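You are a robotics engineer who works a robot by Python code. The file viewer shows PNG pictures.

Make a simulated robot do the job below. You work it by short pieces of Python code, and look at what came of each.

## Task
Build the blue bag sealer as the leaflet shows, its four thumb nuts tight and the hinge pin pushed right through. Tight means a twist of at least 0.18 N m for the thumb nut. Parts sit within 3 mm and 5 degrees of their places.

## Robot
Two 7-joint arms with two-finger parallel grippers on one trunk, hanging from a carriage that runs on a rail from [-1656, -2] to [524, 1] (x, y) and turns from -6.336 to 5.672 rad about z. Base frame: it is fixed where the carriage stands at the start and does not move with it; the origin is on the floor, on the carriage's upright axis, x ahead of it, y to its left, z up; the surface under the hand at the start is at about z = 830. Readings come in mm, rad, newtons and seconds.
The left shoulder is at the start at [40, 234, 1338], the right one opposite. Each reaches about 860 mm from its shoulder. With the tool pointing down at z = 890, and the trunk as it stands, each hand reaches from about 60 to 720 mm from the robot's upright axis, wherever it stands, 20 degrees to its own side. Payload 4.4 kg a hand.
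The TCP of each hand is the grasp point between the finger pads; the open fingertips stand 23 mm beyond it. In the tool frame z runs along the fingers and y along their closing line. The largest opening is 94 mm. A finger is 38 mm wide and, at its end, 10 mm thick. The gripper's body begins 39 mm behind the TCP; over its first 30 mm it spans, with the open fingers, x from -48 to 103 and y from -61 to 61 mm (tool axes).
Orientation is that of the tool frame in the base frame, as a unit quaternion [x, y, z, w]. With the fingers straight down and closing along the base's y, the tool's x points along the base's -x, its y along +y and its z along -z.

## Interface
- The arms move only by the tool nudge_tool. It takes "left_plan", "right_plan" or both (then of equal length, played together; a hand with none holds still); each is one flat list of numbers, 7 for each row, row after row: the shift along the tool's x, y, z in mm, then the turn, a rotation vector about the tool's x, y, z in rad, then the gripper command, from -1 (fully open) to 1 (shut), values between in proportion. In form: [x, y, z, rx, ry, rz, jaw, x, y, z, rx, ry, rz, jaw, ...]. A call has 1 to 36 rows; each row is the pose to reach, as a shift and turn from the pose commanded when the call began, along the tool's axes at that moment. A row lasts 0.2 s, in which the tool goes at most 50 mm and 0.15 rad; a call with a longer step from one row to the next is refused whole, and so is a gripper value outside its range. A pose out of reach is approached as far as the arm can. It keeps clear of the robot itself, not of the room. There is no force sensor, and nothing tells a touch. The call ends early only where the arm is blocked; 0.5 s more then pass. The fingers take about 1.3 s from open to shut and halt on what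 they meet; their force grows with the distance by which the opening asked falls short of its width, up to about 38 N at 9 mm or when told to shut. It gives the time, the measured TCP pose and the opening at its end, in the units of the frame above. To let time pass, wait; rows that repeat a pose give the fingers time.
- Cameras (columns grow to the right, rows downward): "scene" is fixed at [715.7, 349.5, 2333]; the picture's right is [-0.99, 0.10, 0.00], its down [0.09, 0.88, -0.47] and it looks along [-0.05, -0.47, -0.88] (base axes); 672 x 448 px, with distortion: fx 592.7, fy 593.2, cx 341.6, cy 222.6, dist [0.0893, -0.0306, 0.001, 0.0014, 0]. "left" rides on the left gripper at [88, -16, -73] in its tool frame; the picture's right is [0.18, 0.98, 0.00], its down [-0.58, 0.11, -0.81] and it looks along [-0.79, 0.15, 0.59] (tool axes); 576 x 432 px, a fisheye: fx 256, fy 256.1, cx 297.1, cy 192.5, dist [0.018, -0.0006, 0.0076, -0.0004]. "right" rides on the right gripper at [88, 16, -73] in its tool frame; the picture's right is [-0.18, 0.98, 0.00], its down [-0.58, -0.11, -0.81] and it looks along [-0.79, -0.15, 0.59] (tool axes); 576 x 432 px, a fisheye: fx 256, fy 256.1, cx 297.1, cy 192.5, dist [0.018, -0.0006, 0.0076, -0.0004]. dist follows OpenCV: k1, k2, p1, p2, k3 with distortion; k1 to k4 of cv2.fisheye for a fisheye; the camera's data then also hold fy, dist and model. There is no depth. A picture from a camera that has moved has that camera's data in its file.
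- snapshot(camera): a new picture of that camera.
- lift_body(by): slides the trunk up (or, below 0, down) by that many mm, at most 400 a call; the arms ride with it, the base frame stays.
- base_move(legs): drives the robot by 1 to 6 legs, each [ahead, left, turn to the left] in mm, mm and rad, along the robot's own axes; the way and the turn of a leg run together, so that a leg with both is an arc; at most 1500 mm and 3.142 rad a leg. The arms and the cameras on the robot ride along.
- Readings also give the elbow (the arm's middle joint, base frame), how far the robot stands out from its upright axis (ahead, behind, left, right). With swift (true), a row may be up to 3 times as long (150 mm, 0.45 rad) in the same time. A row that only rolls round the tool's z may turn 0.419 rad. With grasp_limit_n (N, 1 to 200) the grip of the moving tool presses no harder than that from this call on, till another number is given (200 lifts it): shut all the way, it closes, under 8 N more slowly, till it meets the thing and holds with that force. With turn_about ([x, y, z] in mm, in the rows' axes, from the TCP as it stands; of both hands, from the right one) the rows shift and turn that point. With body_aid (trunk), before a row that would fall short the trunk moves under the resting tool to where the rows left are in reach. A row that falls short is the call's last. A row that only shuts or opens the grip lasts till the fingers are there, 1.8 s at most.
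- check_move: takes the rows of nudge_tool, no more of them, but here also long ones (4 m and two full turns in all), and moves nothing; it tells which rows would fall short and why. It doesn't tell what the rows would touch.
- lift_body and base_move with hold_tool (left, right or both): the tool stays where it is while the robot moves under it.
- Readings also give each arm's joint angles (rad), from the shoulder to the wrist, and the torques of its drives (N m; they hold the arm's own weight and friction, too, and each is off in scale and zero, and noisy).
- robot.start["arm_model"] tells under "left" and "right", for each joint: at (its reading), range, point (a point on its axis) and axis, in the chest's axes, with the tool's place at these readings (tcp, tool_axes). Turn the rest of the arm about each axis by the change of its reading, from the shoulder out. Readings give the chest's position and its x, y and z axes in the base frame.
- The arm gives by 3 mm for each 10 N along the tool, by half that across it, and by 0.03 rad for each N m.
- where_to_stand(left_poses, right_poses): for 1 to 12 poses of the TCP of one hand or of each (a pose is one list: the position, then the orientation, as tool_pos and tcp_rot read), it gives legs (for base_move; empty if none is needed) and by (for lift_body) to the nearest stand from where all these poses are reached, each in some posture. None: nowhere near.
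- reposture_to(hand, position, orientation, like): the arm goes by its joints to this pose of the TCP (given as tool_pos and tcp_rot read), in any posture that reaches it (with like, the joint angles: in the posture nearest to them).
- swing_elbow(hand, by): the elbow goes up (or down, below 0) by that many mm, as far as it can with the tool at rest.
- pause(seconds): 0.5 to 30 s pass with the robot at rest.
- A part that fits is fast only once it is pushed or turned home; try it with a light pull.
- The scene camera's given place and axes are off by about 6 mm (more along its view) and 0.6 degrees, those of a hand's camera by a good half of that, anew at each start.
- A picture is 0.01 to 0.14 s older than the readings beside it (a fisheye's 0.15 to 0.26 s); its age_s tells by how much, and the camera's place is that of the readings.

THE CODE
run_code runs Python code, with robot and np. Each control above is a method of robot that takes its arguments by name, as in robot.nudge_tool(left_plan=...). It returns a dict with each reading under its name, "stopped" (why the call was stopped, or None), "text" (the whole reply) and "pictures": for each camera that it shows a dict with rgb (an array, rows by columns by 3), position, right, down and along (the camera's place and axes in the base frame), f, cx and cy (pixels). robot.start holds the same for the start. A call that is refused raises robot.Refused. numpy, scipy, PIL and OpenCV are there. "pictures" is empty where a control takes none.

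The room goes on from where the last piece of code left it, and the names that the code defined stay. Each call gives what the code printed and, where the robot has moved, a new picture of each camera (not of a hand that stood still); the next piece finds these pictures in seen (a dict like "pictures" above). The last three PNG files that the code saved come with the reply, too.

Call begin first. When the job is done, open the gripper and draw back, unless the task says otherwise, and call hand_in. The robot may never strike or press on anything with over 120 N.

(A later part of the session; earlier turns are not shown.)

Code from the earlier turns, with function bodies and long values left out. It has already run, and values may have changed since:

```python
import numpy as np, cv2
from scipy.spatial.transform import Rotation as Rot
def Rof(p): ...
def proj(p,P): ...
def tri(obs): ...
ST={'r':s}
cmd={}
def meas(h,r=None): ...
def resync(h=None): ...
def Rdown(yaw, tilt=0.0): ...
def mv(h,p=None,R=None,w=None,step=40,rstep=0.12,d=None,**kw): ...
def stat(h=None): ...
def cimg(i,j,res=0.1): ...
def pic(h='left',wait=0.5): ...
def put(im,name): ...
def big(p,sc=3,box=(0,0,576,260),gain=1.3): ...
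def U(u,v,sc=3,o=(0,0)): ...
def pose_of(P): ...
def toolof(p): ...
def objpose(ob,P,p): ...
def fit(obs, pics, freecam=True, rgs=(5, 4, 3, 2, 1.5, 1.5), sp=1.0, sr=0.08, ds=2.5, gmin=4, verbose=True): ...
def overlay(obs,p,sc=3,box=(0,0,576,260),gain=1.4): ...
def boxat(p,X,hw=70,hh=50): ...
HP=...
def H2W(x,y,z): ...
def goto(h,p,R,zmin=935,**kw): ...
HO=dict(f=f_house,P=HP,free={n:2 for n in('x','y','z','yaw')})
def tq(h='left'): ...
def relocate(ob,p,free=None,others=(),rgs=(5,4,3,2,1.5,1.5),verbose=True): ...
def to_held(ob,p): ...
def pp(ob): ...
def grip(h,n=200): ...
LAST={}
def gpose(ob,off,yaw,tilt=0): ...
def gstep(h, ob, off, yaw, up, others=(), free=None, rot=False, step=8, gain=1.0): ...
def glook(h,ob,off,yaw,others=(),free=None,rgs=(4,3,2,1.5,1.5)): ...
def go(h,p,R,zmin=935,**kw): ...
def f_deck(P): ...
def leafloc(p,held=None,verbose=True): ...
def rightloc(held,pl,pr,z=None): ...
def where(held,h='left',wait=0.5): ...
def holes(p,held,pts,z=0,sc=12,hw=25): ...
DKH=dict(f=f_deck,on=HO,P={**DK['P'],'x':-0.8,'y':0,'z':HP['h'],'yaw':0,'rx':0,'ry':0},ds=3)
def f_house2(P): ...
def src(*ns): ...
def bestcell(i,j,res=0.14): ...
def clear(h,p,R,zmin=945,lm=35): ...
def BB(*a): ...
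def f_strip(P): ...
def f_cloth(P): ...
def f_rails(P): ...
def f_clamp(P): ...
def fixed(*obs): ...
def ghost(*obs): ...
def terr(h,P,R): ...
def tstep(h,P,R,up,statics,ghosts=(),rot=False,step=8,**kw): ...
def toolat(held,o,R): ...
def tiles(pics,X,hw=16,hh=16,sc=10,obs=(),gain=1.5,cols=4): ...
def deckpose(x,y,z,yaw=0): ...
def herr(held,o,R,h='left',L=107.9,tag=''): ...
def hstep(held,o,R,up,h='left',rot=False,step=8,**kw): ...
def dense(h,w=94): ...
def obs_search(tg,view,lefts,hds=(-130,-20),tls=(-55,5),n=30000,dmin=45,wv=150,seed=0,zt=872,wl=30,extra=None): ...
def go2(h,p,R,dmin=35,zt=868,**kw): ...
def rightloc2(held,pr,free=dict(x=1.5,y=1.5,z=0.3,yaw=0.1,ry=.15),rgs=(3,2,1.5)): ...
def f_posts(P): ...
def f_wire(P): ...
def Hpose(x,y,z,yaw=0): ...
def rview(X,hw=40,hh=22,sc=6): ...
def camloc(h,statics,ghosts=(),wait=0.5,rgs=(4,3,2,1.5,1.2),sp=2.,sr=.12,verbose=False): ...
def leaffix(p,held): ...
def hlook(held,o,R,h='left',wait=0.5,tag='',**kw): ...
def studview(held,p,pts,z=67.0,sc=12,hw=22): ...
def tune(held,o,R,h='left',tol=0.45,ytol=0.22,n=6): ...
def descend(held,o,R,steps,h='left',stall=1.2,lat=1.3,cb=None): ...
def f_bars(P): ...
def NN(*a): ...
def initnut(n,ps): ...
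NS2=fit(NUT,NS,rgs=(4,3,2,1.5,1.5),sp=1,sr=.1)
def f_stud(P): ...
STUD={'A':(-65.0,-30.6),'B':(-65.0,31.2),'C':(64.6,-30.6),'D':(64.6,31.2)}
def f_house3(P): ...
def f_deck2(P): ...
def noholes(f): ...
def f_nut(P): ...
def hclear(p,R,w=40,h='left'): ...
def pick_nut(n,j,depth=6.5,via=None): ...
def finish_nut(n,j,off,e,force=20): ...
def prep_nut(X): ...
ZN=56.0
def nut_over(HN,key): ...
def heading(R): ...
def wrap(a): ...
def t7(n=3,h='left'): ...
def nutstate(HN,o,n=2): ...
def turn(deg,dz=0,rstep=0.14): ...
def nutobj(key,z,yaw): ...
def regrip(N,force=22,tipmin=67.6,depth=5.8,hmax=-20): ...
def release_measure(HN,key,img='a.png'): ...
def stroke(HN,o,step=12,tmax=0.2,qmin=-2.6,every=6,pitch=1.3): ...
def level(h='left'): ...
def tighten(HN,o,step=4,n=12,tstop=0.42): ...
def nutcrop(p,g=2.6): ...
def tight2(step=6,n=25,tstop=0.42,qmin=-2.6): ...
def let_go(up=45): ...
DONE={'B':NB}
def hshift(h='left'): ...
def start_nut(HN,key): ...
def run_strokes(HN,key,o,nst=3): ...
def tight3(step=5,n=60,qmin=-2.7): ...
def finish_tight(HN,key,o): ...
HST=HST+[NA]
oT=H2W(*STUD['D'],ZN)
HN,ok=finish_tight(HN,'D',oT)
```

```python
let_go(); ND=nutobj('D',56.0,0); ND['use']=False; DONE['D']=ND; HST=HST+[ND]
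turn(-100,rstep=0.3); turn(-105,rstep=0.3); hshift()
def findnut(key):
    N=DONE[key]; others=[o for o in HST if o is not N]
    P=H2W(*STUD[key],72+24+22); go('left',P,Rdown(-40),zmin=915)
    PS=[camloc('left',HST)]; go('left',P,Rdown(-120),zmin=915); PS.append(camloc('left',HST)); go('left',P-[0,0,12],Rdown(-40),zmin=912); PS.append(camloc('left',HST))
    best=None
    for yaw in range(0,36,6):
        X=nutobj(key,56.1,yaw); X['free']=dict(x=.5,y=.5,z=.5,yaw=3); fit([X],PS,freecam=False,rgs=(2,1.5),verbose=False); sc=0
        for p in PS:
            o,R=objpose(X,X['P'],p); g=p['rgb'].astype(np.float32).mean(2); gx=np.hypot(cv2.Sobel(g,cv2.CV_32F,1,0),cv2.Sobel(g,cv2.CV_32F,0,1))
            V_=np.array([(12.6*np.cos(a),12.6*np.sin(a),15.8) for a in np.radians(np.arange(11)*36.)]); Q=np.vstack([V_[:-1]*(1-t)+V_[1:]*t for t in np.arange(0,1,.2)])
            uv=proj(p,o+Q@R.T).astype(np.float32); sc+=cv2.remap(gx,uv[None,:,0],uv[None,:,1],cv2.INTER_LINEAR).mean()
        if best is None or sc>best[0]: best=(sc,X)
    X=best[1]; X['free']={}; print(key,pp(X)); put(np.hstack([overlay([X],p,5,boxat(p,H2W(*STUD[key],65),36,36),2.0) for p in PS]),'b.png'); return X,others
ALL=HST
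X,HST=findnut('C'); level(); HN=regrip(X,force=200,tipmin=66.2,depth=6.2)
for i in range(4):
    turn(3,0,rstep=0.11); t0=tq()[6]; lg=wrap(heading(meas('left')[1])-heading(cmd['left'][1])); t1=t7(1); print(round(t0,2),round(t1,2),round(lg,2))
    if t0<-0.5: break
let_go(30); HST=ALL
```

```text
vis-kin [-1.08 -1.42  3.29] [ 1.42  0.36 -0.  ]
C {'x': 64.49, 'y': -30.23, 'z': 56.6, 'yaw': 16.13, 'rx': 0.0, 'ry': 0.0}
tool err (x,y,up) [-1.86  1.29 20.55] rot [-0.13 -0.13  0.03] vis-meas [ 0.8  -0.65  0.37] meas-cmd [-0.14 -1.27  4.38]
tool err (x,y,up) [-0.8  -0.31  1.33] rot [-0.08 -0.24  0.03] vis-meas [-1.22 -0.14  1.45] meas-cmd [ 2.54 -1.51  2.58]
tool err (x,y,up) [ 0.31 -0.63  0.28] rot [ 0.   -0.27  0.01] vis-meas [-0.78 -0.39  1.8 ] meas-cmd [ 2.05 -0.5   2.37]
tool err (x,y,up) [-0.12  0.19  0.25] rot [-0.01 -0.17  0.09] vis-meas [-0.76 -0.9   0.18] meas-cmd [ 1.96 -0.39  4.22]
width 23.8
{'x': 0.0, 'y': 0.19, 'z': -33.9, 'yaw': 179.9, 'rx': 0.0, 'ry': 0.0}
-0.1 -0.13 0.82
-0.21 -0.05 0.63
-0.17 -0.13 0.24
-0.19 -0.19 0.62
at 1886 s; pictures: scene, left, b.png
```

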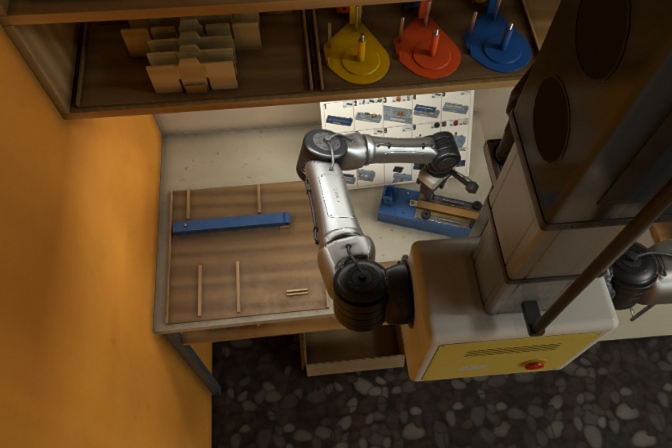

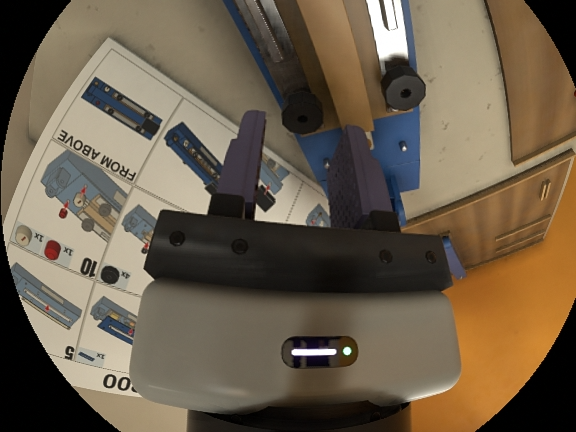

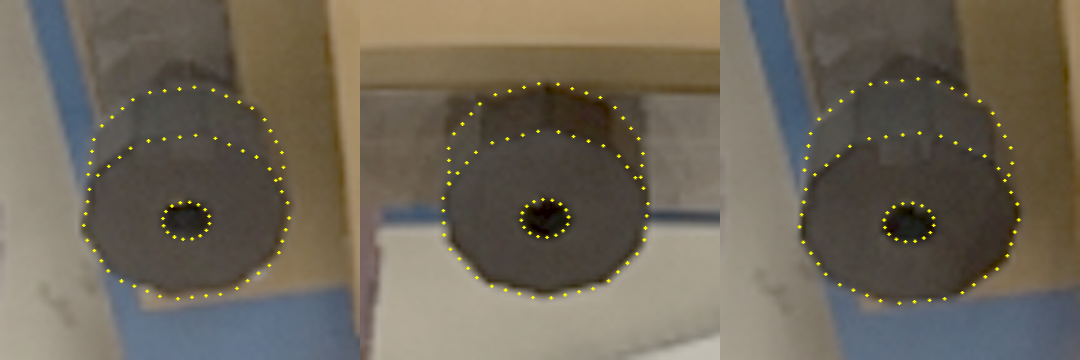

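```python
X,HST=findnut('C'); level(); HN=regrip(X,force=200,tipmin=66.2,depth=6.2)
ok=tight3(step=5,n=50); print(ok); nutstate(HN,H2W(*STUD['C'],ZN))
```

```text
C {'x': 64.45, 'y': -30.28, 'z': 56.32, 'yaw': 17.32, 'rx': 0.0, 'ry': 0.0}
tool err (x,y,up) [-1.16  1.23 19.93] rot [-0.2  -0.26 -0.1 ] vis-meas [-1.43  0.71  2.85] meas-cmd [ 1.56 -2.17  1.28]
tool err (x,y,up) [-0.44  0.95  2.37] rot [-0.13 -0.26 -0.01] vis-meas [-0.72 -0.03  0.59] meas-cmd [ 0.58 -2.04  3.91]
tool err (x,y,up) [-0.16 -0.32  1.03] rot [-0.13 -0.28  0.01] vis-meas [-1.06  0.65  1.65] meas-cmd [ 1.3  -2.3   3.65]
tool err (x,y,up) [ 0.04 -1.11 -0.49] rot [-0.08 -0.27 -0.03] vis-meas [-0.83  0.3   1.33] meas-cmd [ 1.64 -1.09  3.38]
tool err (x,y,up) [-0.5  -0.3  -0.43] rot [-0.09 -0.28 -0.  ] vis-meas [-0.7   0.43  1.39] meas-cmd [ 1.94 -1.51  2.94]
tool err (x,y,up) [ 0.35  0.18 -0.46] rot [-0.14 -0.24  0.03] vis-meas [-0.27 -0.84  2.26] meas-cmd [ 0.97 -0.16  1.65]
width 24.2
{'x': -0.44, 'y': 0.14, 'z': -33.4, 'yaw': 179.98, 'rx': 0.0, 'ry': 0.0}
steady -0.42
t0 [-0.19  0.07 -0.25 -0.52]
t1 [-0.18 -0.02 -0.21 -0.5 ]
lag [ 0.55 -0.05  0.9   1.39] turned 20 w 23.3
True
hd -57.9 q7 2.02 t7 -0.41 lag(meas) 0.88 lag(vis) 0.94 e [-0.16 -0.14  0.71] vis-cmd [ 0.77 -0.85  4.28] m-c [1.67 0.14 4.15] w 23.3
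at 1909 s; pictures: scene, left, b.png, a.png
```

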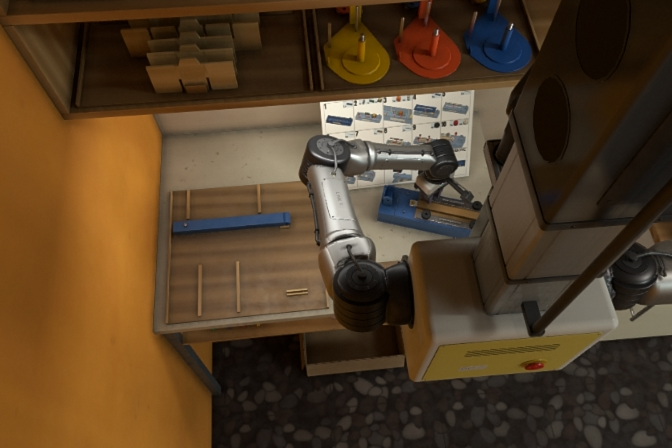

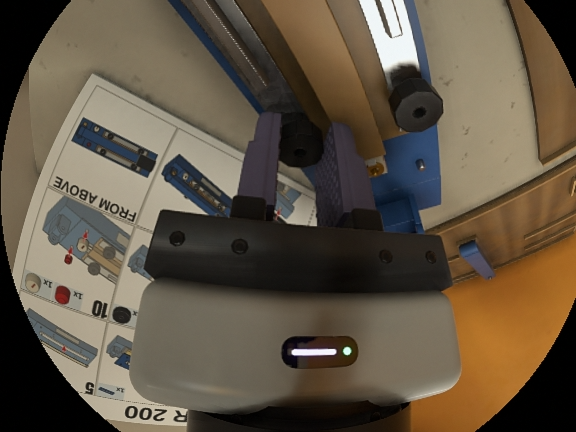

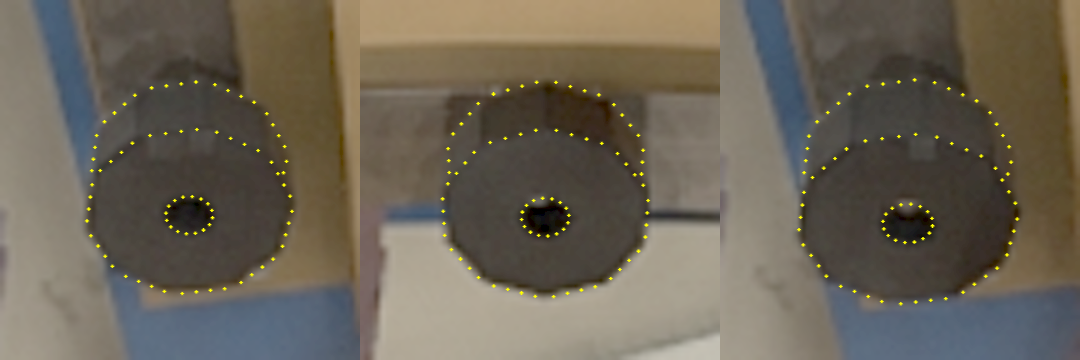

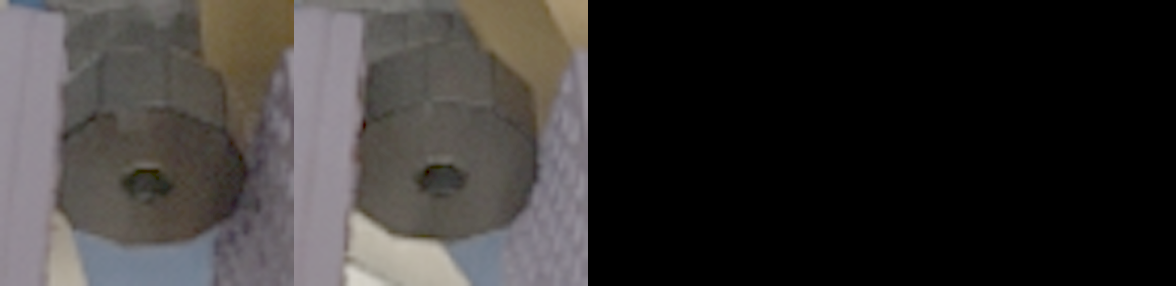

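```python
let_go(30); HST=ALL
X,HST=findnut('B'); level(); HN=regrip(X,force=200,tipmin=66.2,depth=6.2)
ok=tight3(step=5,n=50); print(ok); nutstate(HN,H2W(*STUD['B'],ZN))
let_go(30); HST=ALL
```

```text
B {'x': -64.74, 'y': 31.04, 'z': 55.74, 'yaw': 14.19, 'rx': 0.0, 'ry': 0.0}
tool err (x,y,up) [-3.37  1.39 18.17] rot [-0.13 -0.21  0.44] vis-meas [ 1.05 -2.13 -0.31] meas-cmd [ 0.39 -1.24  2.68]
tool err (x,y,up) [0.43 0.55 2.48] rot [-0.1  -0.24  0.36] vis-meas [-0.76 -1.8   0.1 ] meas-cmd [ 1.11 -0.89  2.93]
tool err (x,y,up) [-0.35  0.08  0.52] rot [-0.12 -0.27  0.45] vis-meas [-1.16 -1.86  0.84] meas-cmd [ 1.9  -1.09  2.46]
tool err (x,y,up) [ 0.46  0.67 -0.43] rot [-0.13 -0.31  0.46] vis-meas [-0.06 -2.17  0.99] meas-cmd [-0.04 -0.91  1.83]
tool err (x,y,up) [-0.58 -0.24  0.66] rot [-0.02 -0.26  0.45] vis-meas [-0.78 -2.87  0.68] meas-cmd [ 1.47 -0.37  2.84]
tool err (x,y,up) [ 0.24  0.37 -0.47] rot [-0.1  -0.24  0.43] vis-meas [-1.29 -1.09 -0.05] meas-cmd [ 1.41 -2.22  3.04]
width 24.4
{'x': -0.13, 'y': -0.05, 'z': -34.15, 'yaw': 179.59, 'rx': 0.0, 'ry': 0.0}
steady -0.5
t0 [-0.41 -0.16 -0.18 -0.05 -0.32 -0.64]
t1 [-0.33 -0.14 -0.19  0.08 -0.34 -0.64]
lag [0.95 0.56 0.44 0.05 0.73 1.5 ] turned 30 w 23.1
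True
hd -71.0 q7 2.11 t7 -0.38 lag(meas) 0.77 lag(vis) 0.98 e [0.17 0.04 0.05] vis-cmd [ 0.75 -2.89  3.45] m-c [ 1.41 -1.62  2.74] w 23.2
at 1942 s; pictures: scene, left, b.png, a.png
```

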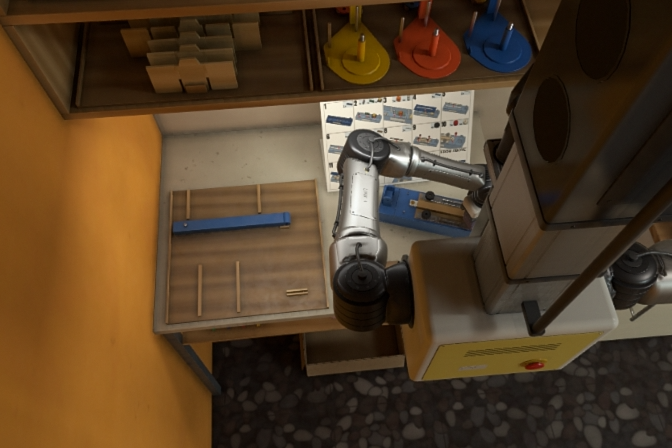

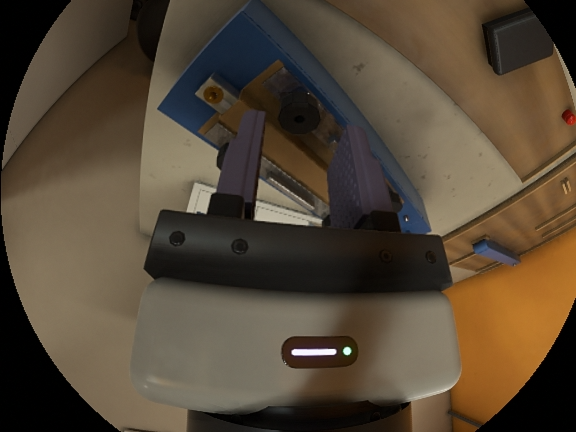

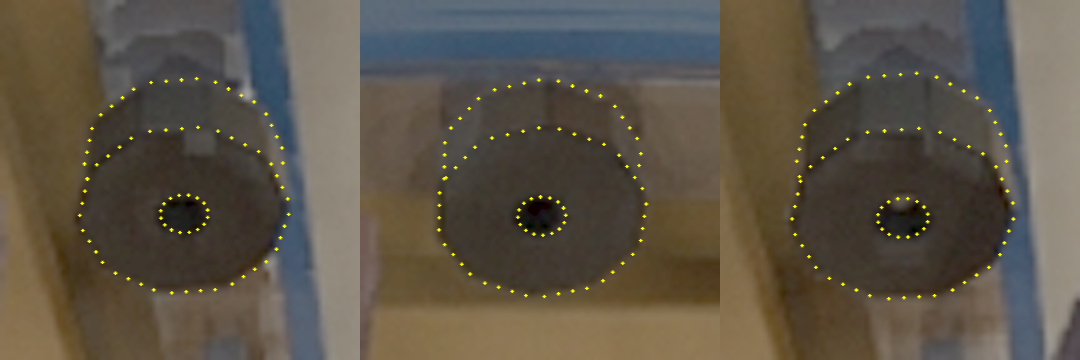

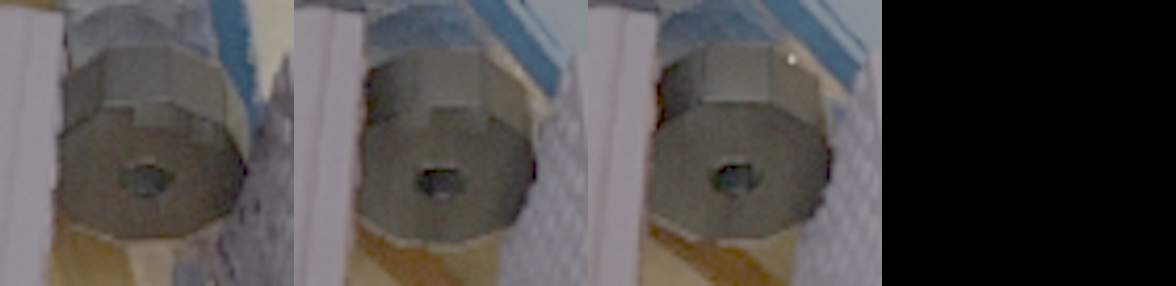

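```python
mv('left',d=[0,0,30]); mv('left',w=70); resync('left')
go('left',(300,-300,985),Rdown(-90),zmin=930); stat('left')
KS=[]
for P,hd in [((300,-230,915),-90),((230,-240,915),-90),((240,-215,915),-150),((300,-205,912),-200),((390,-235,925),-200),((400,-255,925),-90),((420,-235,925),-30),((545,-215,905),-150),((552,-225,900),-70)]:
    if goto('left',P,Rdown(hd),zmin=872): KS.append(pic('left')); print(len(KS)-1,P,hd,np.round(ST['r']['left_joint angles'],2))
ims=[big(p,1.5,(130,0,470,215),1.5) for p in KS]
while len(ims)%3: ims.append(ims[0]*0)
put(np.vstack([np.hstack(ims[i:i+3]) for i in range(0,len(ims),3)]),'a.png')
```

```text
left p [ 301.6 -301.9  983.1] dp [ 1.6 -1.9 -1.9] drot(deg,base) [-0.08 -0.08 -0.32] w 70.3 q [1.4, -0.0, -1.92, 1.93, 1.28, -1.32, 2.01] elb [596.3, -407.3, 1238.4]
0 (300, -230, 915) -90 [ 1.25 -0.08 -2.05  1.95  1.09 -1.3   2.18]
1 (230, -240, 915) -90 [ 1.22 -0.24 -2.    1.72  1.17 -1.3   2.09]
2 (240, -215, 915) -150 [ 1.2  -0.23 -2.03  1.8   1.12 -1.32  1.13]
3 (300, -205, 912) -200 [ 1.3  -0.16 -2.14  1.98  1.09 -1.23  0.39]
4 (390, -235, 925) -200 [ 1.39  0.08 -2.19  2.18  1.02 -1.19  0.37]
5 (400, -255, 925) -90 [ 1.05  0.3  -1.85  2.17  0.92 -1.52  1.96]
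6 (420, -235, 925) -30 [ 0.81  0.39 -1.66  2.24  0.78 -1.71  2.88]
7 (545, -215, 905) -150 [ 1.19  0.64 -2.21  2.41  0.69 -1.3   0.96]
8 (552, -225, 900) -70 [ 0.88  0.78 -1.84  2.38  0.68 -1.45  2.08]
at 1969 s; pictures: scene, left, a.png
```

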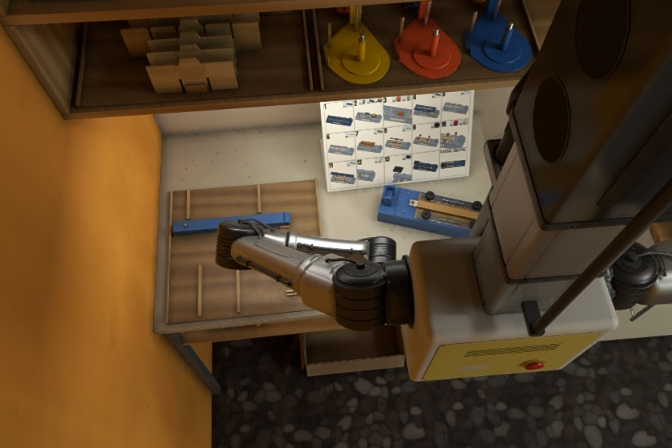

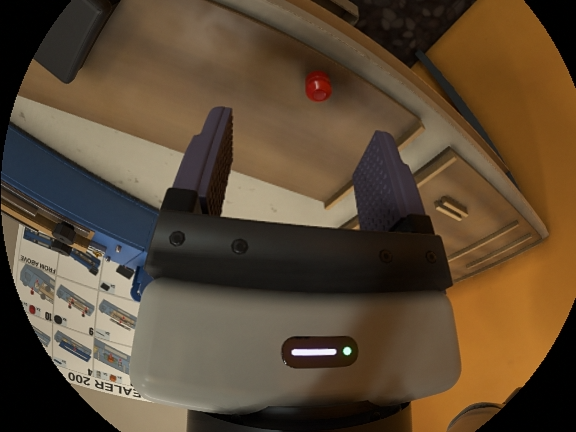

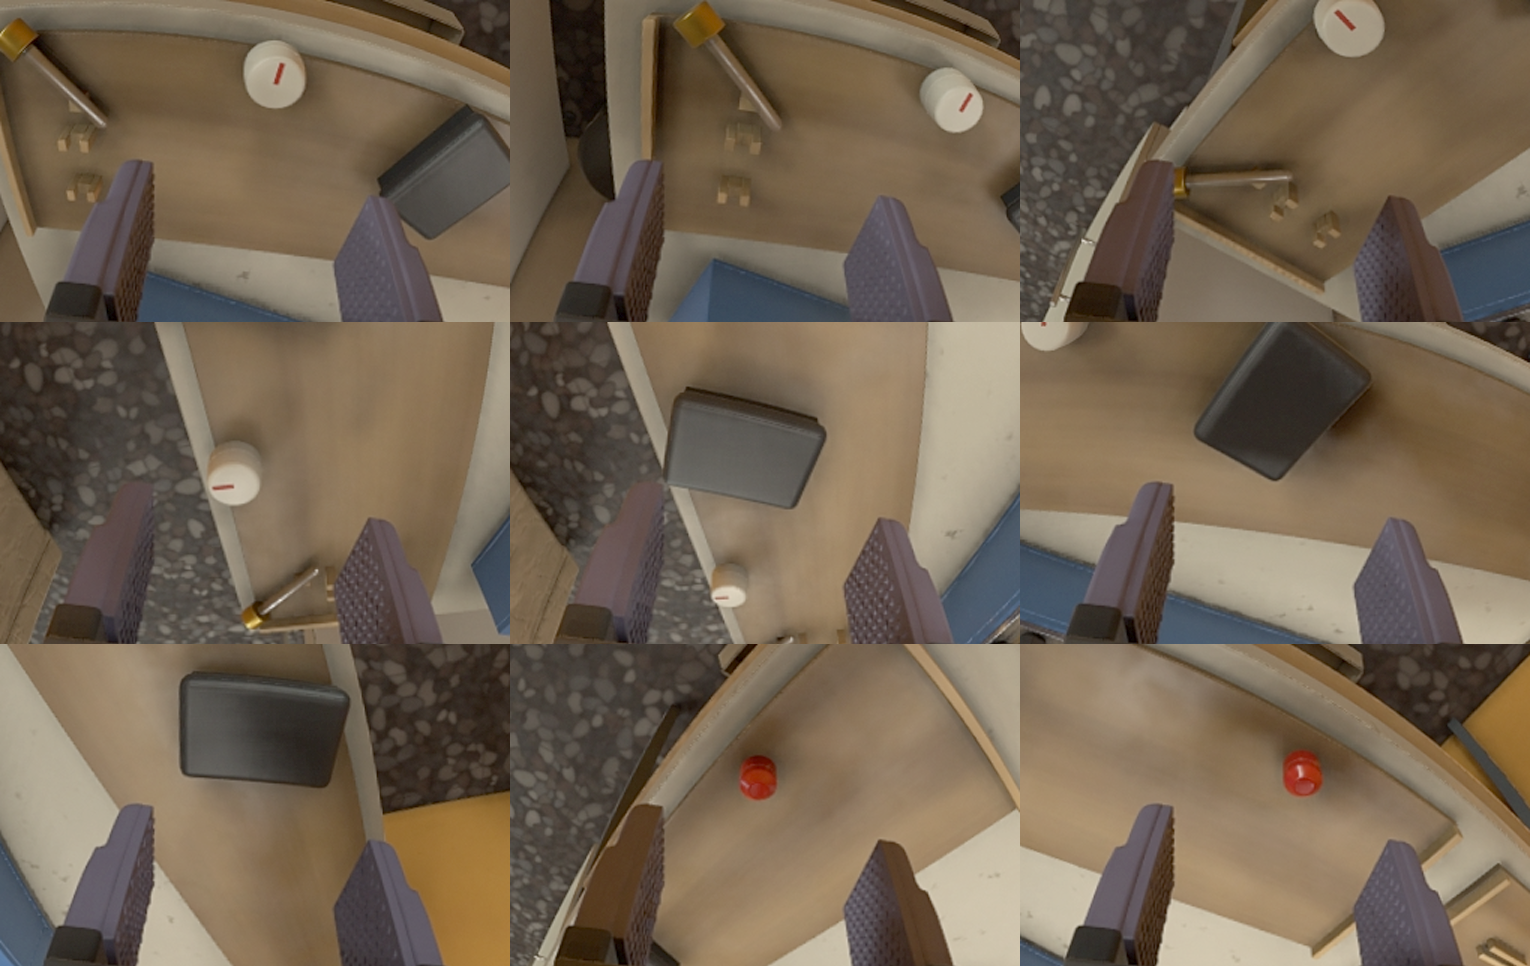

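```python
def KK(*a):
    X,e=tri([(KS[k],U(u-510*(k%3),v-322*(k//3),1.5,(130,0))) for k,u,v in a]); print(np.round(X,1),np.round(np.abs(np.array(e)).max(),1)); return X
print('mark in,out'); m0=KK((0,277,84),(1,962,110),(2,1353,28),(3,233,486)); m1=KK((0,282,64),(1,970,94),(2,1337,11),(3,213,488))
print('lamp top'); lt=KK((7,759,788),(8,1304,786))
print('pin tip, head'); pt=KK((0,105,125),(1,779,128),(2,1291,175),(3,318,570)); ph=KK((0,17,38),(1,700,24),(3,252,617))
put(np.vstack([tiles([KS[7],KS[8],NS2[3],NS2[4]],lt-[0,0,7],18,18,9,gain=1.3),tiles(KS[:5],m0-[0,0,9],27,27,6,gain=1.0)[:324]]),'a.png')
put(np.vstack([cimg(1,4,0.1)[:,:870].astype(np.uint8)]),'b.png')
```

```text
mark in,out
[ 301.7 -198.3  854.4] 1.4
[ 301.9 -190.3  854.1] 1.3
lamp top
[ 553.4 -208.9  849. ] 0.5
pin tip, head
[ 234.2 -231.5  844.3] 1.2
[ 198.  -190.8  846.3] 1.1
at 1969 s; pictures: a.png, b.png
```

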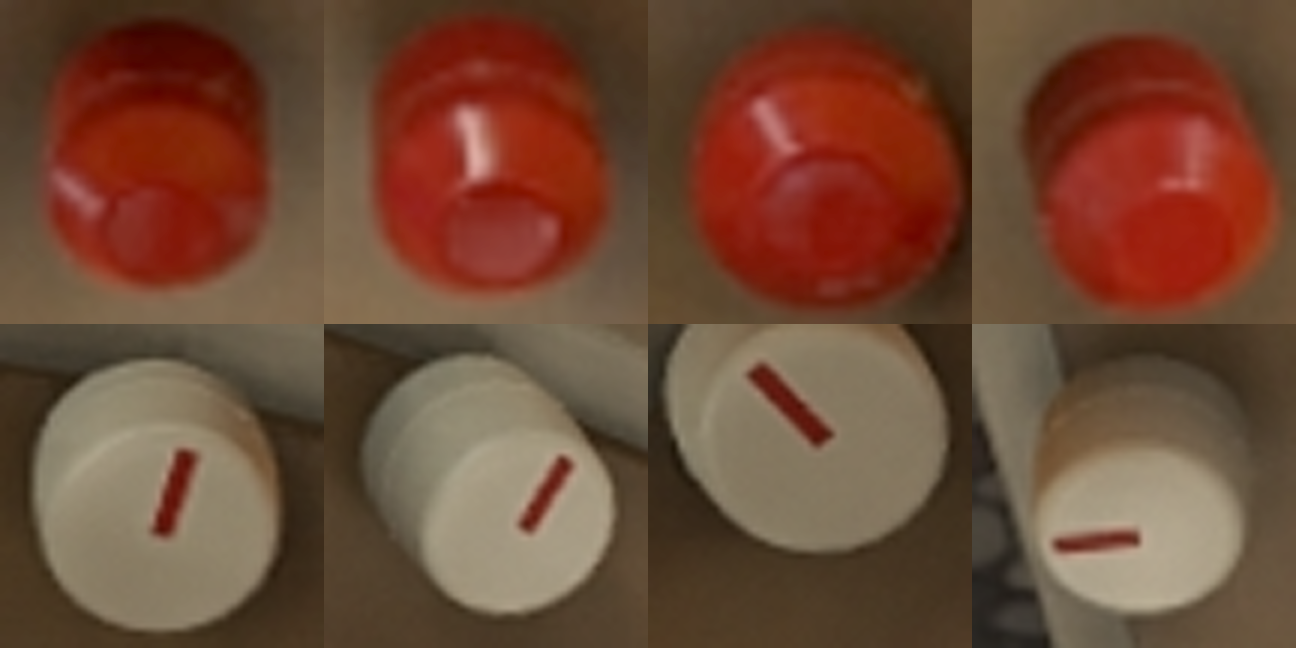

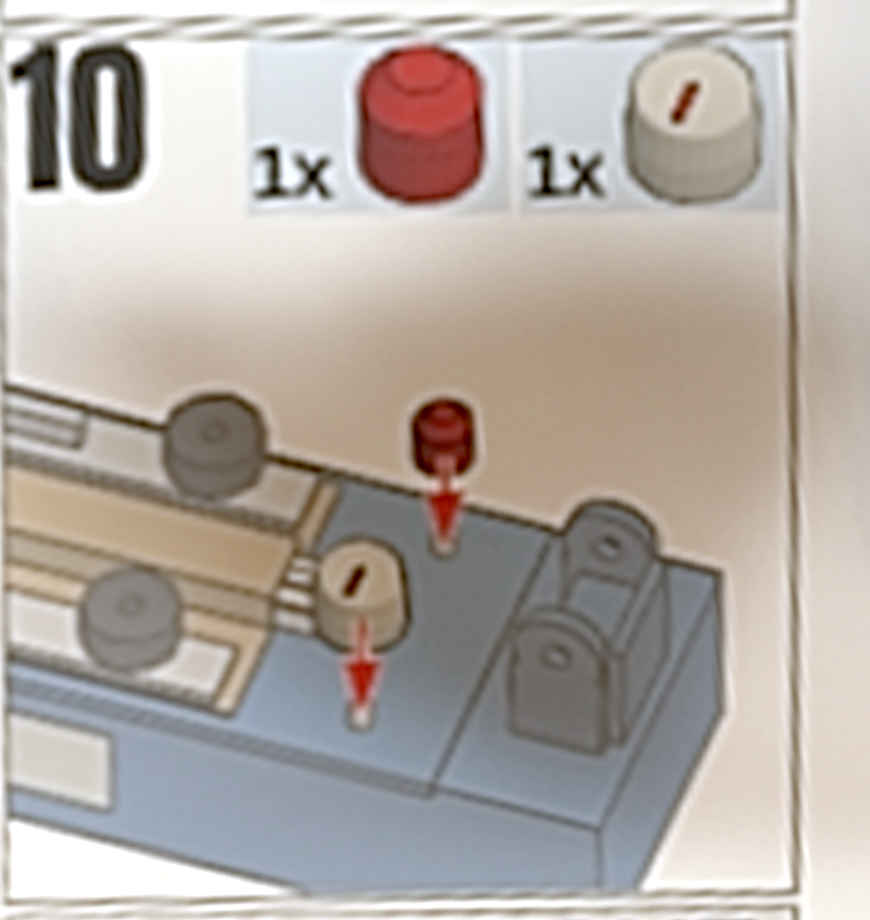

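```python
def f_lamp(P): return [('cyl',(0,0,0),'z',P['r'],P['h'],'tbv'),('circ',(0,0,P['h2']),'z',P['r2'])]
def f_knob(P):
    h=P['h']; return [('cyl',(0,0,0),'z',P['r'],P['h0'],'bv'),('cyl',(0,0,P['h0']),'z',P['r2'],h-P['h0'],'t'),('rect',P['m0'],P['m1'],-P['mw'],P['mw'],h+0.1)]
LA=dict(f=f_lamp,ds=1.,P=dict(x=553.6,y=-208.8,z=835.6,yaw=0,r=7,h=11,h2=15,r2=3.7),free=dict(x=1,y=1,r=1,h=2,h2=2,r2=1))
KN=dict(f=f_knob,ds=1.,P=dict(x=301.7,y=-199,z=835.6,yaw=89,r=11,h0=7,r2=10,h=18.6,m0=0.7,m1=8.8,mw=0.8),free=dict(x=1,y=1,yaw=4,r=1,r2=1,h=1,m0=1,m1=1,mw=.3))
LS2=fit([LA],[KS[7],KS[8],NS2[3],NS2[4]],rgs=(4,3,2,1.5,1.5),sp=1,sr=.1)
KS2=fit([KN],KS[:5],rgs=(4,3,2,1.5,1.5),sp=1,sr=.1)
put(np.vstack([tiles(LS2,lt-[0,0,7],18,18,9,[LA],gain=1.3),tiles(KS2,m0-[0,0,9],27,27,6,[KN],gain=1.0)[:324]]),'a.png')
```

```text
fit n=643 med=0.22 x=553.34(0.47) y=-208.48(0.47) r=7.21(0.04) h=11.76(0.16) h2=16.27(0.17) r2=3.94(0.04)
fit n=890 med=0.17 x=301.11(0.44) y=-198.69(0.43) yaw=86.84(0.76) r=11.80(0.06) r2=10.67(0.04) h=17.06(0.14) m0=-0.21(0.12) m1=8.66(0.12) mw=0.90(0.05)
at 1969 s; pictures: a.png
```

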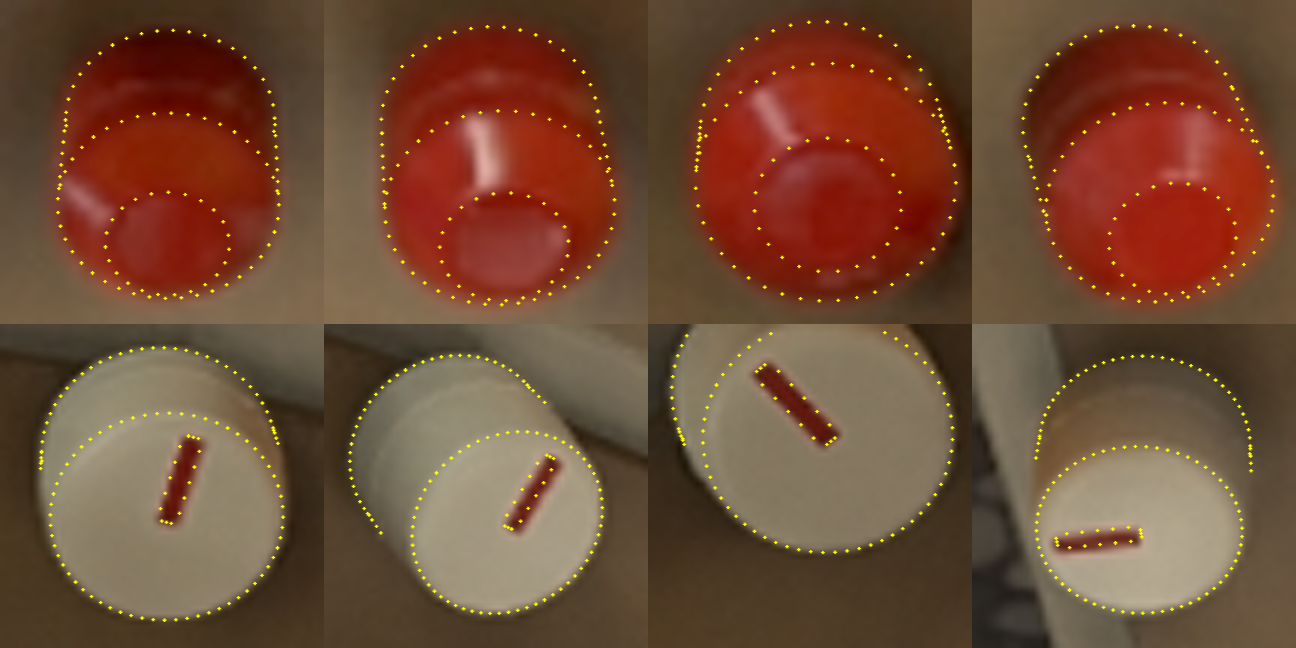

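```python
LFREE=dict(x=3,y=3,z=0.3)
LA['P']['yaw']=-109.2; LA['free']={}
off=(3,0,2.8+24); P,R=gpose(LA,off,0)
mv('left',w=30); go('left',P+[0,0,38],R,zmin=866)
def anchor(ob,z): ob['P']['z']=z
glook('left',LA,off,0,free=LFREE,rgs=(6,4,3,2,1.5))
off=(-3,0,2.8+24)
for up,rot,st in((22,True,8),(11,False,6),(4,False,4)):
    anchor(LA,835.6); e=gstep('left',LA,off,0,up,free=LFREE,rot=rot,step=st)
mv('left',d=[0,0,-e[2]],step=3); anchor(LA,835.6); e=glook('left',LA,off,0,free=LFREE)
grip('left',200)
p=pic('left',0); anchor(LA,835.6); relocate(LA,p,LFREE,verbose=False); HL=to_held(LA,p); print('at grip',pp(HL))
mv('left',d=[0,0,8],step=4); mv('left',d=[0,0,30],step=15); p=pic('left')
X=dict(HL,P=dict(HL['P'])); relocate(X,p,dict(x=1.5,y=1,z=1.5,rx=1,ry=1),rgs=(3,2,1.5))
put(overlay([X],p,8,(260,95,350,175),1.3),'a.png')
```

```text
tool err (x,y,up) [-2.35 -1.8  36.28] rot [-0.06 -0.09 -0.25] obj [553.74, -206.86, 835.43, -109.2, 0.0, 0.0] m-c [ 1.33 -1.19 -1.88]
tool err (x,y,up) [-0.77  0.96 21.71] rot [-0.08 -0.07 -0.15] obj [552.9, -206.51, 835.24, -109.2, 0.0, 0.0] m-c [-0.66 -1.25 -2.54]
tool err (x,y,up) [ 0.98 -0.45 12.68] rot [-0.1  -0.05 -0.21] obj [553.43, -208.46, 835.4, -109.2, 0.0, 0.0] m-c [ 0.62 -2.42 -1.05]
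tool err (x,y,up) [0.14 0.51 3.18] rot [-0.13 -0.07 -0.17] obj [554.05, -208.28, 835.43, -109.2, 0.0, 0.0] m-c [ 0.8  -1.94 -2.04]
tool err (x,y,up) [-0.16  0.42  0.11] rot [-0.11 -0.1  -0.14] obj [553.8, -207.54, 835.47, -109.2, 0.0, 0.0] m-c [ 0.53 -1.52 -1.89]
width 13.7
at grip {'x': -2.32, 'y': 0.15, 'z': -26.39, 'yaw': 179.67, 'rx': -0.12, 'ry': 0.1}
fit n=41 med=0.12 x=-3.02(0.70) y=0.30(0.30) z=-27.01(0.81) rx=-0.26(0.89) ry=-0.07(0.69)
at 1982 s; pictures: scene, left, a.png
```

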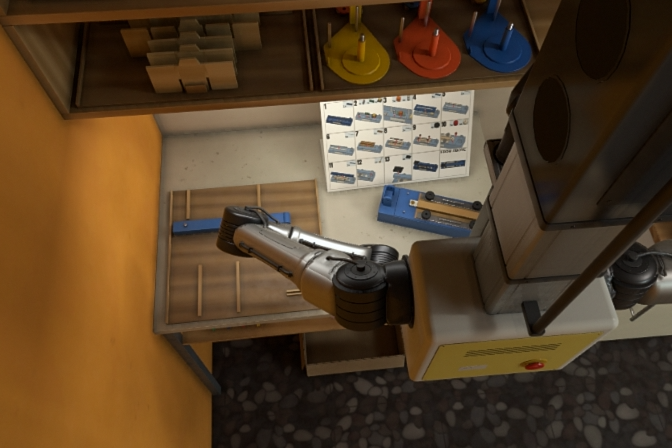

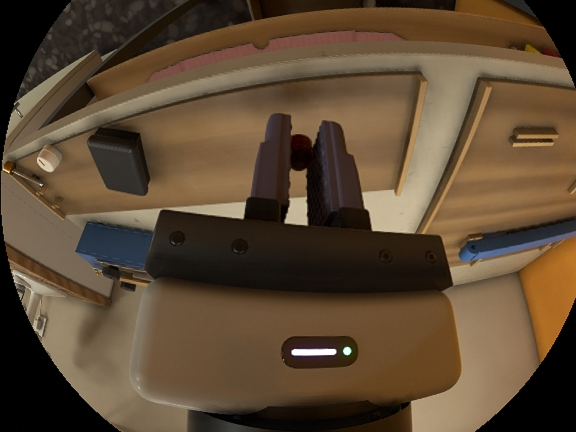

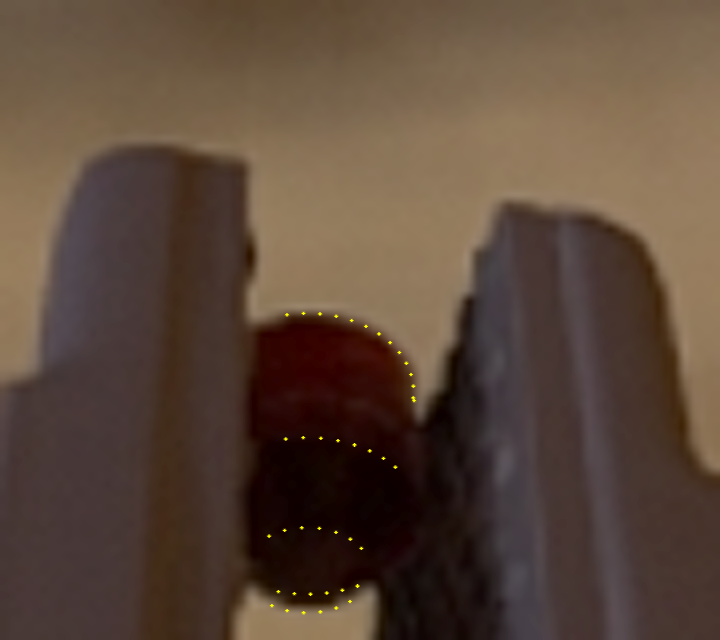

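```python
HL['P'].update(x=-2.75,y=0.1,z=-26.75,yaw=180,rx=0,ry=0)
go('left',(545,-300,945),cmd['left'][1],zmin=870); go('left',(480,-380,1000),cmd['left'][1],zmin=915); resync('left')
def f_peg(P): return [('cyl',(0,0,0),'z',P['r'],P['h']-P['c'],'bv'),('circ',(0,0,P['h']),'z',P['r']-P['c'])]
PEG=[dict(f=f_peg,on=HO,ds=0.7,P=dict(x=124.8,y=s*30.8,z=51.7,yaw=0,r=2.9,h=6.8,c=0.9),free=dict(x=1,y=1,r=.5,h=1)) for s in(1,-1)]
def f_deck3(P): return [pr for pr in f_deck(P) if pr[0]=='box']
DKH['f']=f_deck3
PS=[]
for (x,y,z),hd in [((120,5,128),-109),((135,0,128),-30),((110,0,130),-200),((125,-5,128),-289)]:
    go('left',H2W(x,y,z),Rdown(hd),zmin=920) if abs(wrap(hd-heading(cmd['left'][1])))<120 else (go('left',H2W(x,y,z),Rdown(-115),zmin=920),go('left',H2W(x,y,z),Rdown(hd),zmin=920))
    PS.append(pic('left'))
PS2=fit(fixed(*HST)+ghost(HL)+PEG,PS,rgs=(5,4,3,2,1.5,1.2),sp=2,sr=.2)
for a,b in zip(PS,PS2): print(toolof(b)[0]-toolof(a)[0],np.degrees(Rot.from_matrix(Rof(b)@Rof(a).T).as_rotvec()))
put(np.vstack([tiles(PS2,H2W(124.8,s*30.8,55),12,12,13,PEG,gain=1.6) for s in(1,-1)]),'a.png')
```

```text
fit n=3018 med=0.34 x=123.95(0.10) y=30.94(0.10) r=2.10(0.06) h=6.08(0.22) x=124.83(0.08) y=-31.04(0.07) r=3.02(0.05) h=6.48(0.16)
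[-1.55 -0.4  -0.49] [-0.14  0.05  0.15]
[-0.65  0.32  0.46] [-0.03  0.11 -0.18]
[-0.46 -0.71  0.7 ] [ 0.   -0.1  -0.02]
[-0.77 -0.87  0.48] [-0.07  0.24  0.1 ]
at 1999 s; pictures: scene, left, a.png
```

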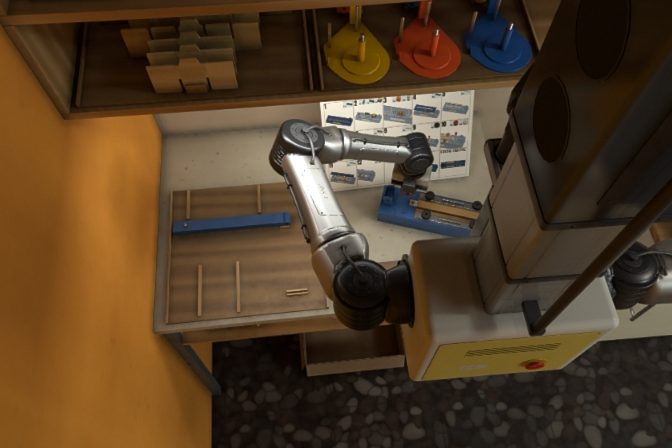

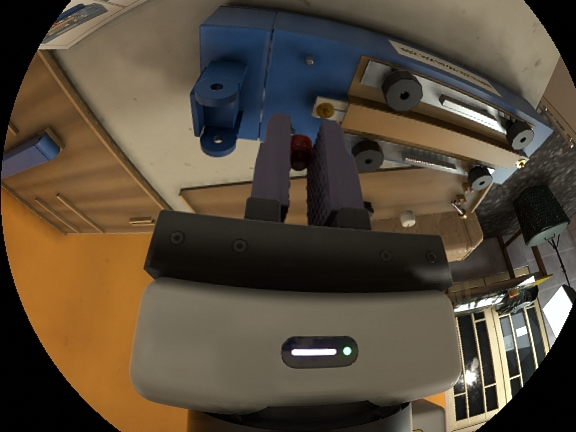

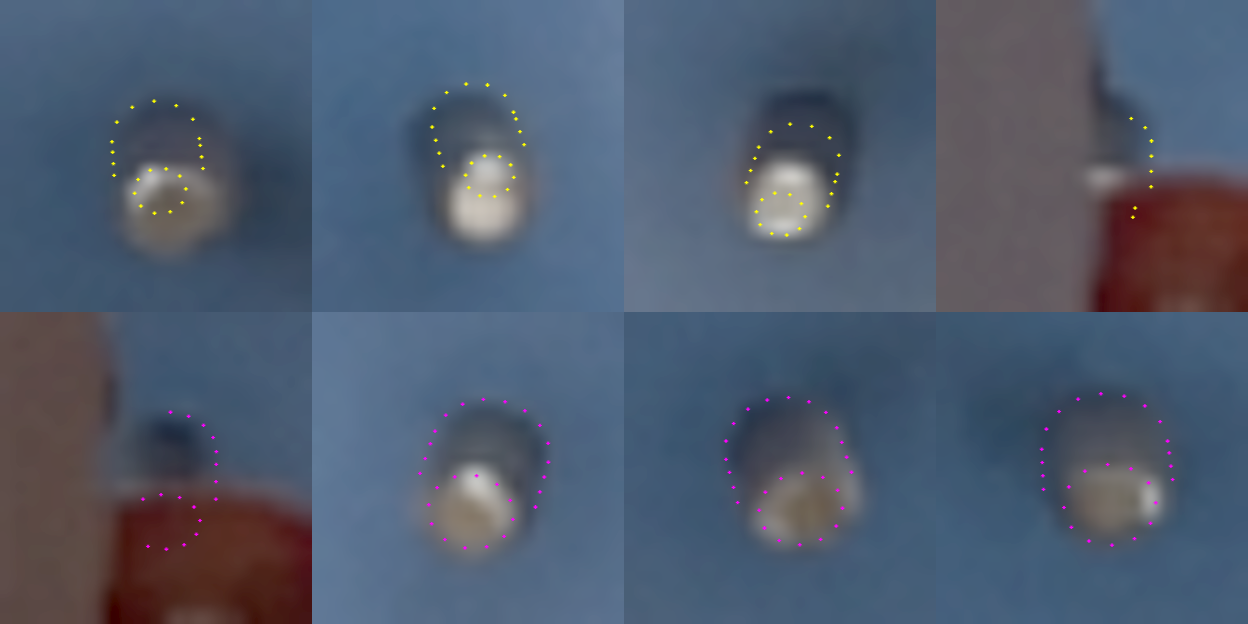

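```python
def tileuv(p,X,hw,hh,sc,u,v):
    b=boxat(p,X,hw,hh); return U(u,v,sc,(b[0],b[1]))
oh,Rh=pose_of(HP)
for s,pts in ((1,[(0,168,207),(1,171,208),(2,164,206)]),(-1,[(1,156,205),(2,178,198),(3,172,192)])):
    X,e=tri([(PS2[k],tileuv(PS2[k],H2W(124.8,s*30.8,55),12,12,13,u,v)) for k,u,v in pts]); print(Rh.T@(X-oh),np.abs(np.array(e)).max())
for g_,s in zip(PEG,(1,-1)): g_['P'].update(x=124.9,y=s*30.9,r=3.0,h=6.8,c=1.0); g_['free']=dict(x=.5,y=.5)
fit(ghost(HL)+PEG,PS2,freecam=False,rgs=(1.5,1.2,1.2))
put(np.vstack([tiles(PS2,H2W(124.8,s*30.8,55),12,12,13,PEG,gain=1.6) for s in(1,-1)]),'a.png')
```

```text
[124.81  30.56  58.87] 0.7
[124.94 -31.12  58.45] 0.1
fit n=395 med=0.28 x=124.89(0.06) y=30.57(0.05) x=124.97(0.06) y=-31.12(0.05)
at 1999 s; pictures: a.png
```

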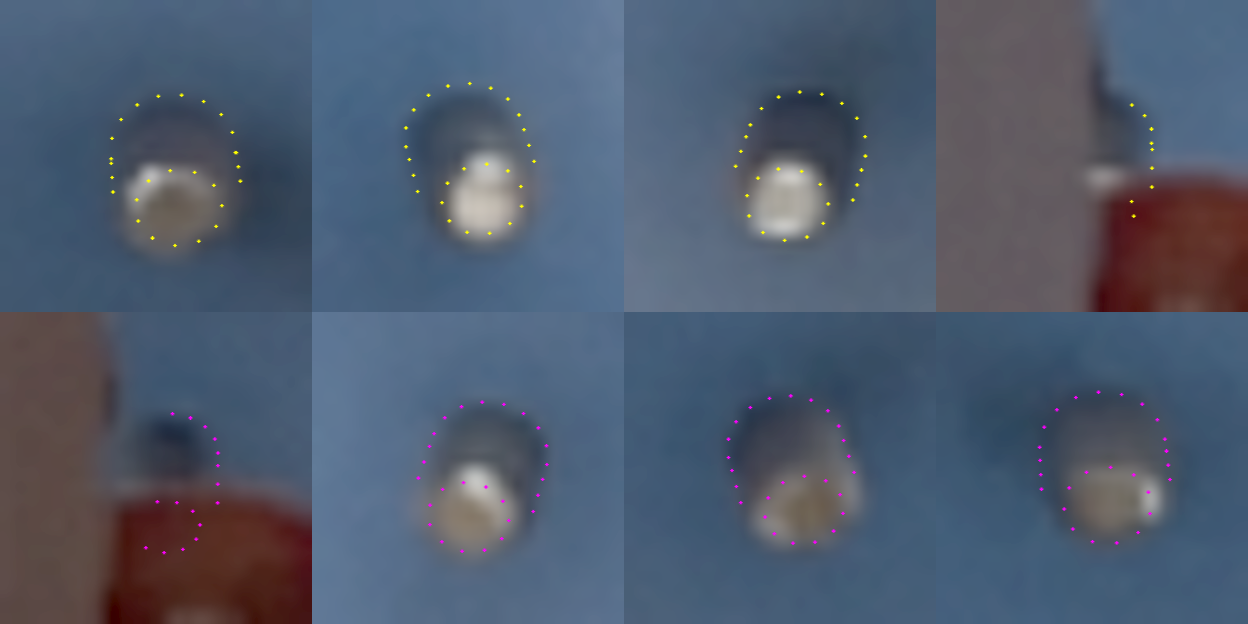

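```python
for g_ in PEG: g_['free']={}
HST=HST+PEG
oT,RT=Hpose(124.85,30.57,51.7,-90)
P,R=toolat(HL,oT+[0,0,40],RT)
go('left',cmd['left'][0],Rdown(-200),zmin=920); go('left',P+[0,0,8],R,zmin=920); go('left',P,R,zmin=915)
hlook(HL,oT,RT); hstep(HL,oT,RT,24,rot=True); hstep(HL,oT,RT,12)
e,rr=tune(HL,oT,RT,tol=0.4,ytol=1,n=6)
put(overlay(HST+[HL],LAST['left'],3,(120,0,520,230),1.8),'a.png')
X=dict(HL,P=dict(HL['P'])); relocate(X,LAST['left'],dict(x=1.5,y=1,z=.2),rgs=(2,1.5))
e,lag=descend(HL,oT,RT,[3,1.5,1.5,1.5,1.5,1.5,1.5],stall=2.0,lat=1.3)
```

```text
pos [-0.21  1.99 41.31] rot [-0.4  -0.15  0.11] y at -/+ end [1.99 1.99] vis-cmd [ 2.14 -0.44  1.31] w 13.7
to24 pos [-0.03 -0.98 23.9 ] rot [ 0.16 -0.06  0.14] y at -/+ end [-0.98 -0.98] vis-cmd [ 1.16 -0.04  1.21] w 13.7
to12 pos [ 0.1  -0.83 11.42] rot [ 0.12 -0.1   0.14] y at -/+ end [-0.83 -0.83] vis-cmd [0.3  0.21 0.63] w 13.7
 pos [ 0.1  -0.83 11.42] rot [ 0.12 -0.1   0.14] y at -/+ end [-0.83 -0.83] vis-cmd [0.3  0.21 0.63] w 13.7
t pos [-0.15  0.21 11.53] rot [ 0.13 -0.07  0.19] y at -/+ end [0.21 0.21] vis-cmd [0.78 0.21 0.73] w 13.7
fit n=38 med=0.33 x=-2.64(0.21) y=-0.24(0.25) z=-26.74(0.20)
 pos [-0.15  0.21 11.53] rot [ 0.13 -0.07  0.19] y at -/+ end [0.21 0.21] vis-cmd [0.78 0.21 0.73] w 13.7
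d pos [-0.09  0.32  8.16] rot [ 0.08 -0.02  0.16] y at -/+ end [0.32 0.32] vis-cmd [0.89 0.09 0.37] w 13.7
d pos [0.26 0.17 6.79] rot [ 0.05 -0.03  0.11] y at -/+ end [0.17 0.17] vis-cmd [ 0.64 -0.19  0.5 ] w 13.7
d pos [0.11 0.22 5.4 ] rot [ 0.05 -0.02  0.1 ] y at -/+ end [0.22 0.22] vis-cmd [ 0.73 -0.07  0.6 ] w 13.7
d pos [0.09 0.01 3.28] rot [ 0.05 -0.    0.1 ] y at -/+ end [0.01 0.01] vis-cmd [ 0.55  0.01 -0.01] w 13.7
d pos [-0.07  0.19  2.34] rot [ 0.06 -0.02  0.14] y at -/+ end [0.19 0.19] vis-cmd [0.77 0.11 0.54] w 13.7
d pos [0.08 0.28 0.88] rot [-0.02  0.01  0.11] y at -/+ end [0.28 0.28] vis-cmd [ 0.84 -0.09  0.59] w 13.7
d pos [-0.51 -0.05  0.21] rot [-0.04 -0.02  0.07] y at -/+ end [-0.05 -0.05] vis-cmd [0.73 0.59 1.42] w 13.7
lag 0.68
at 2017 s; pictures: scene, left, a.png
```

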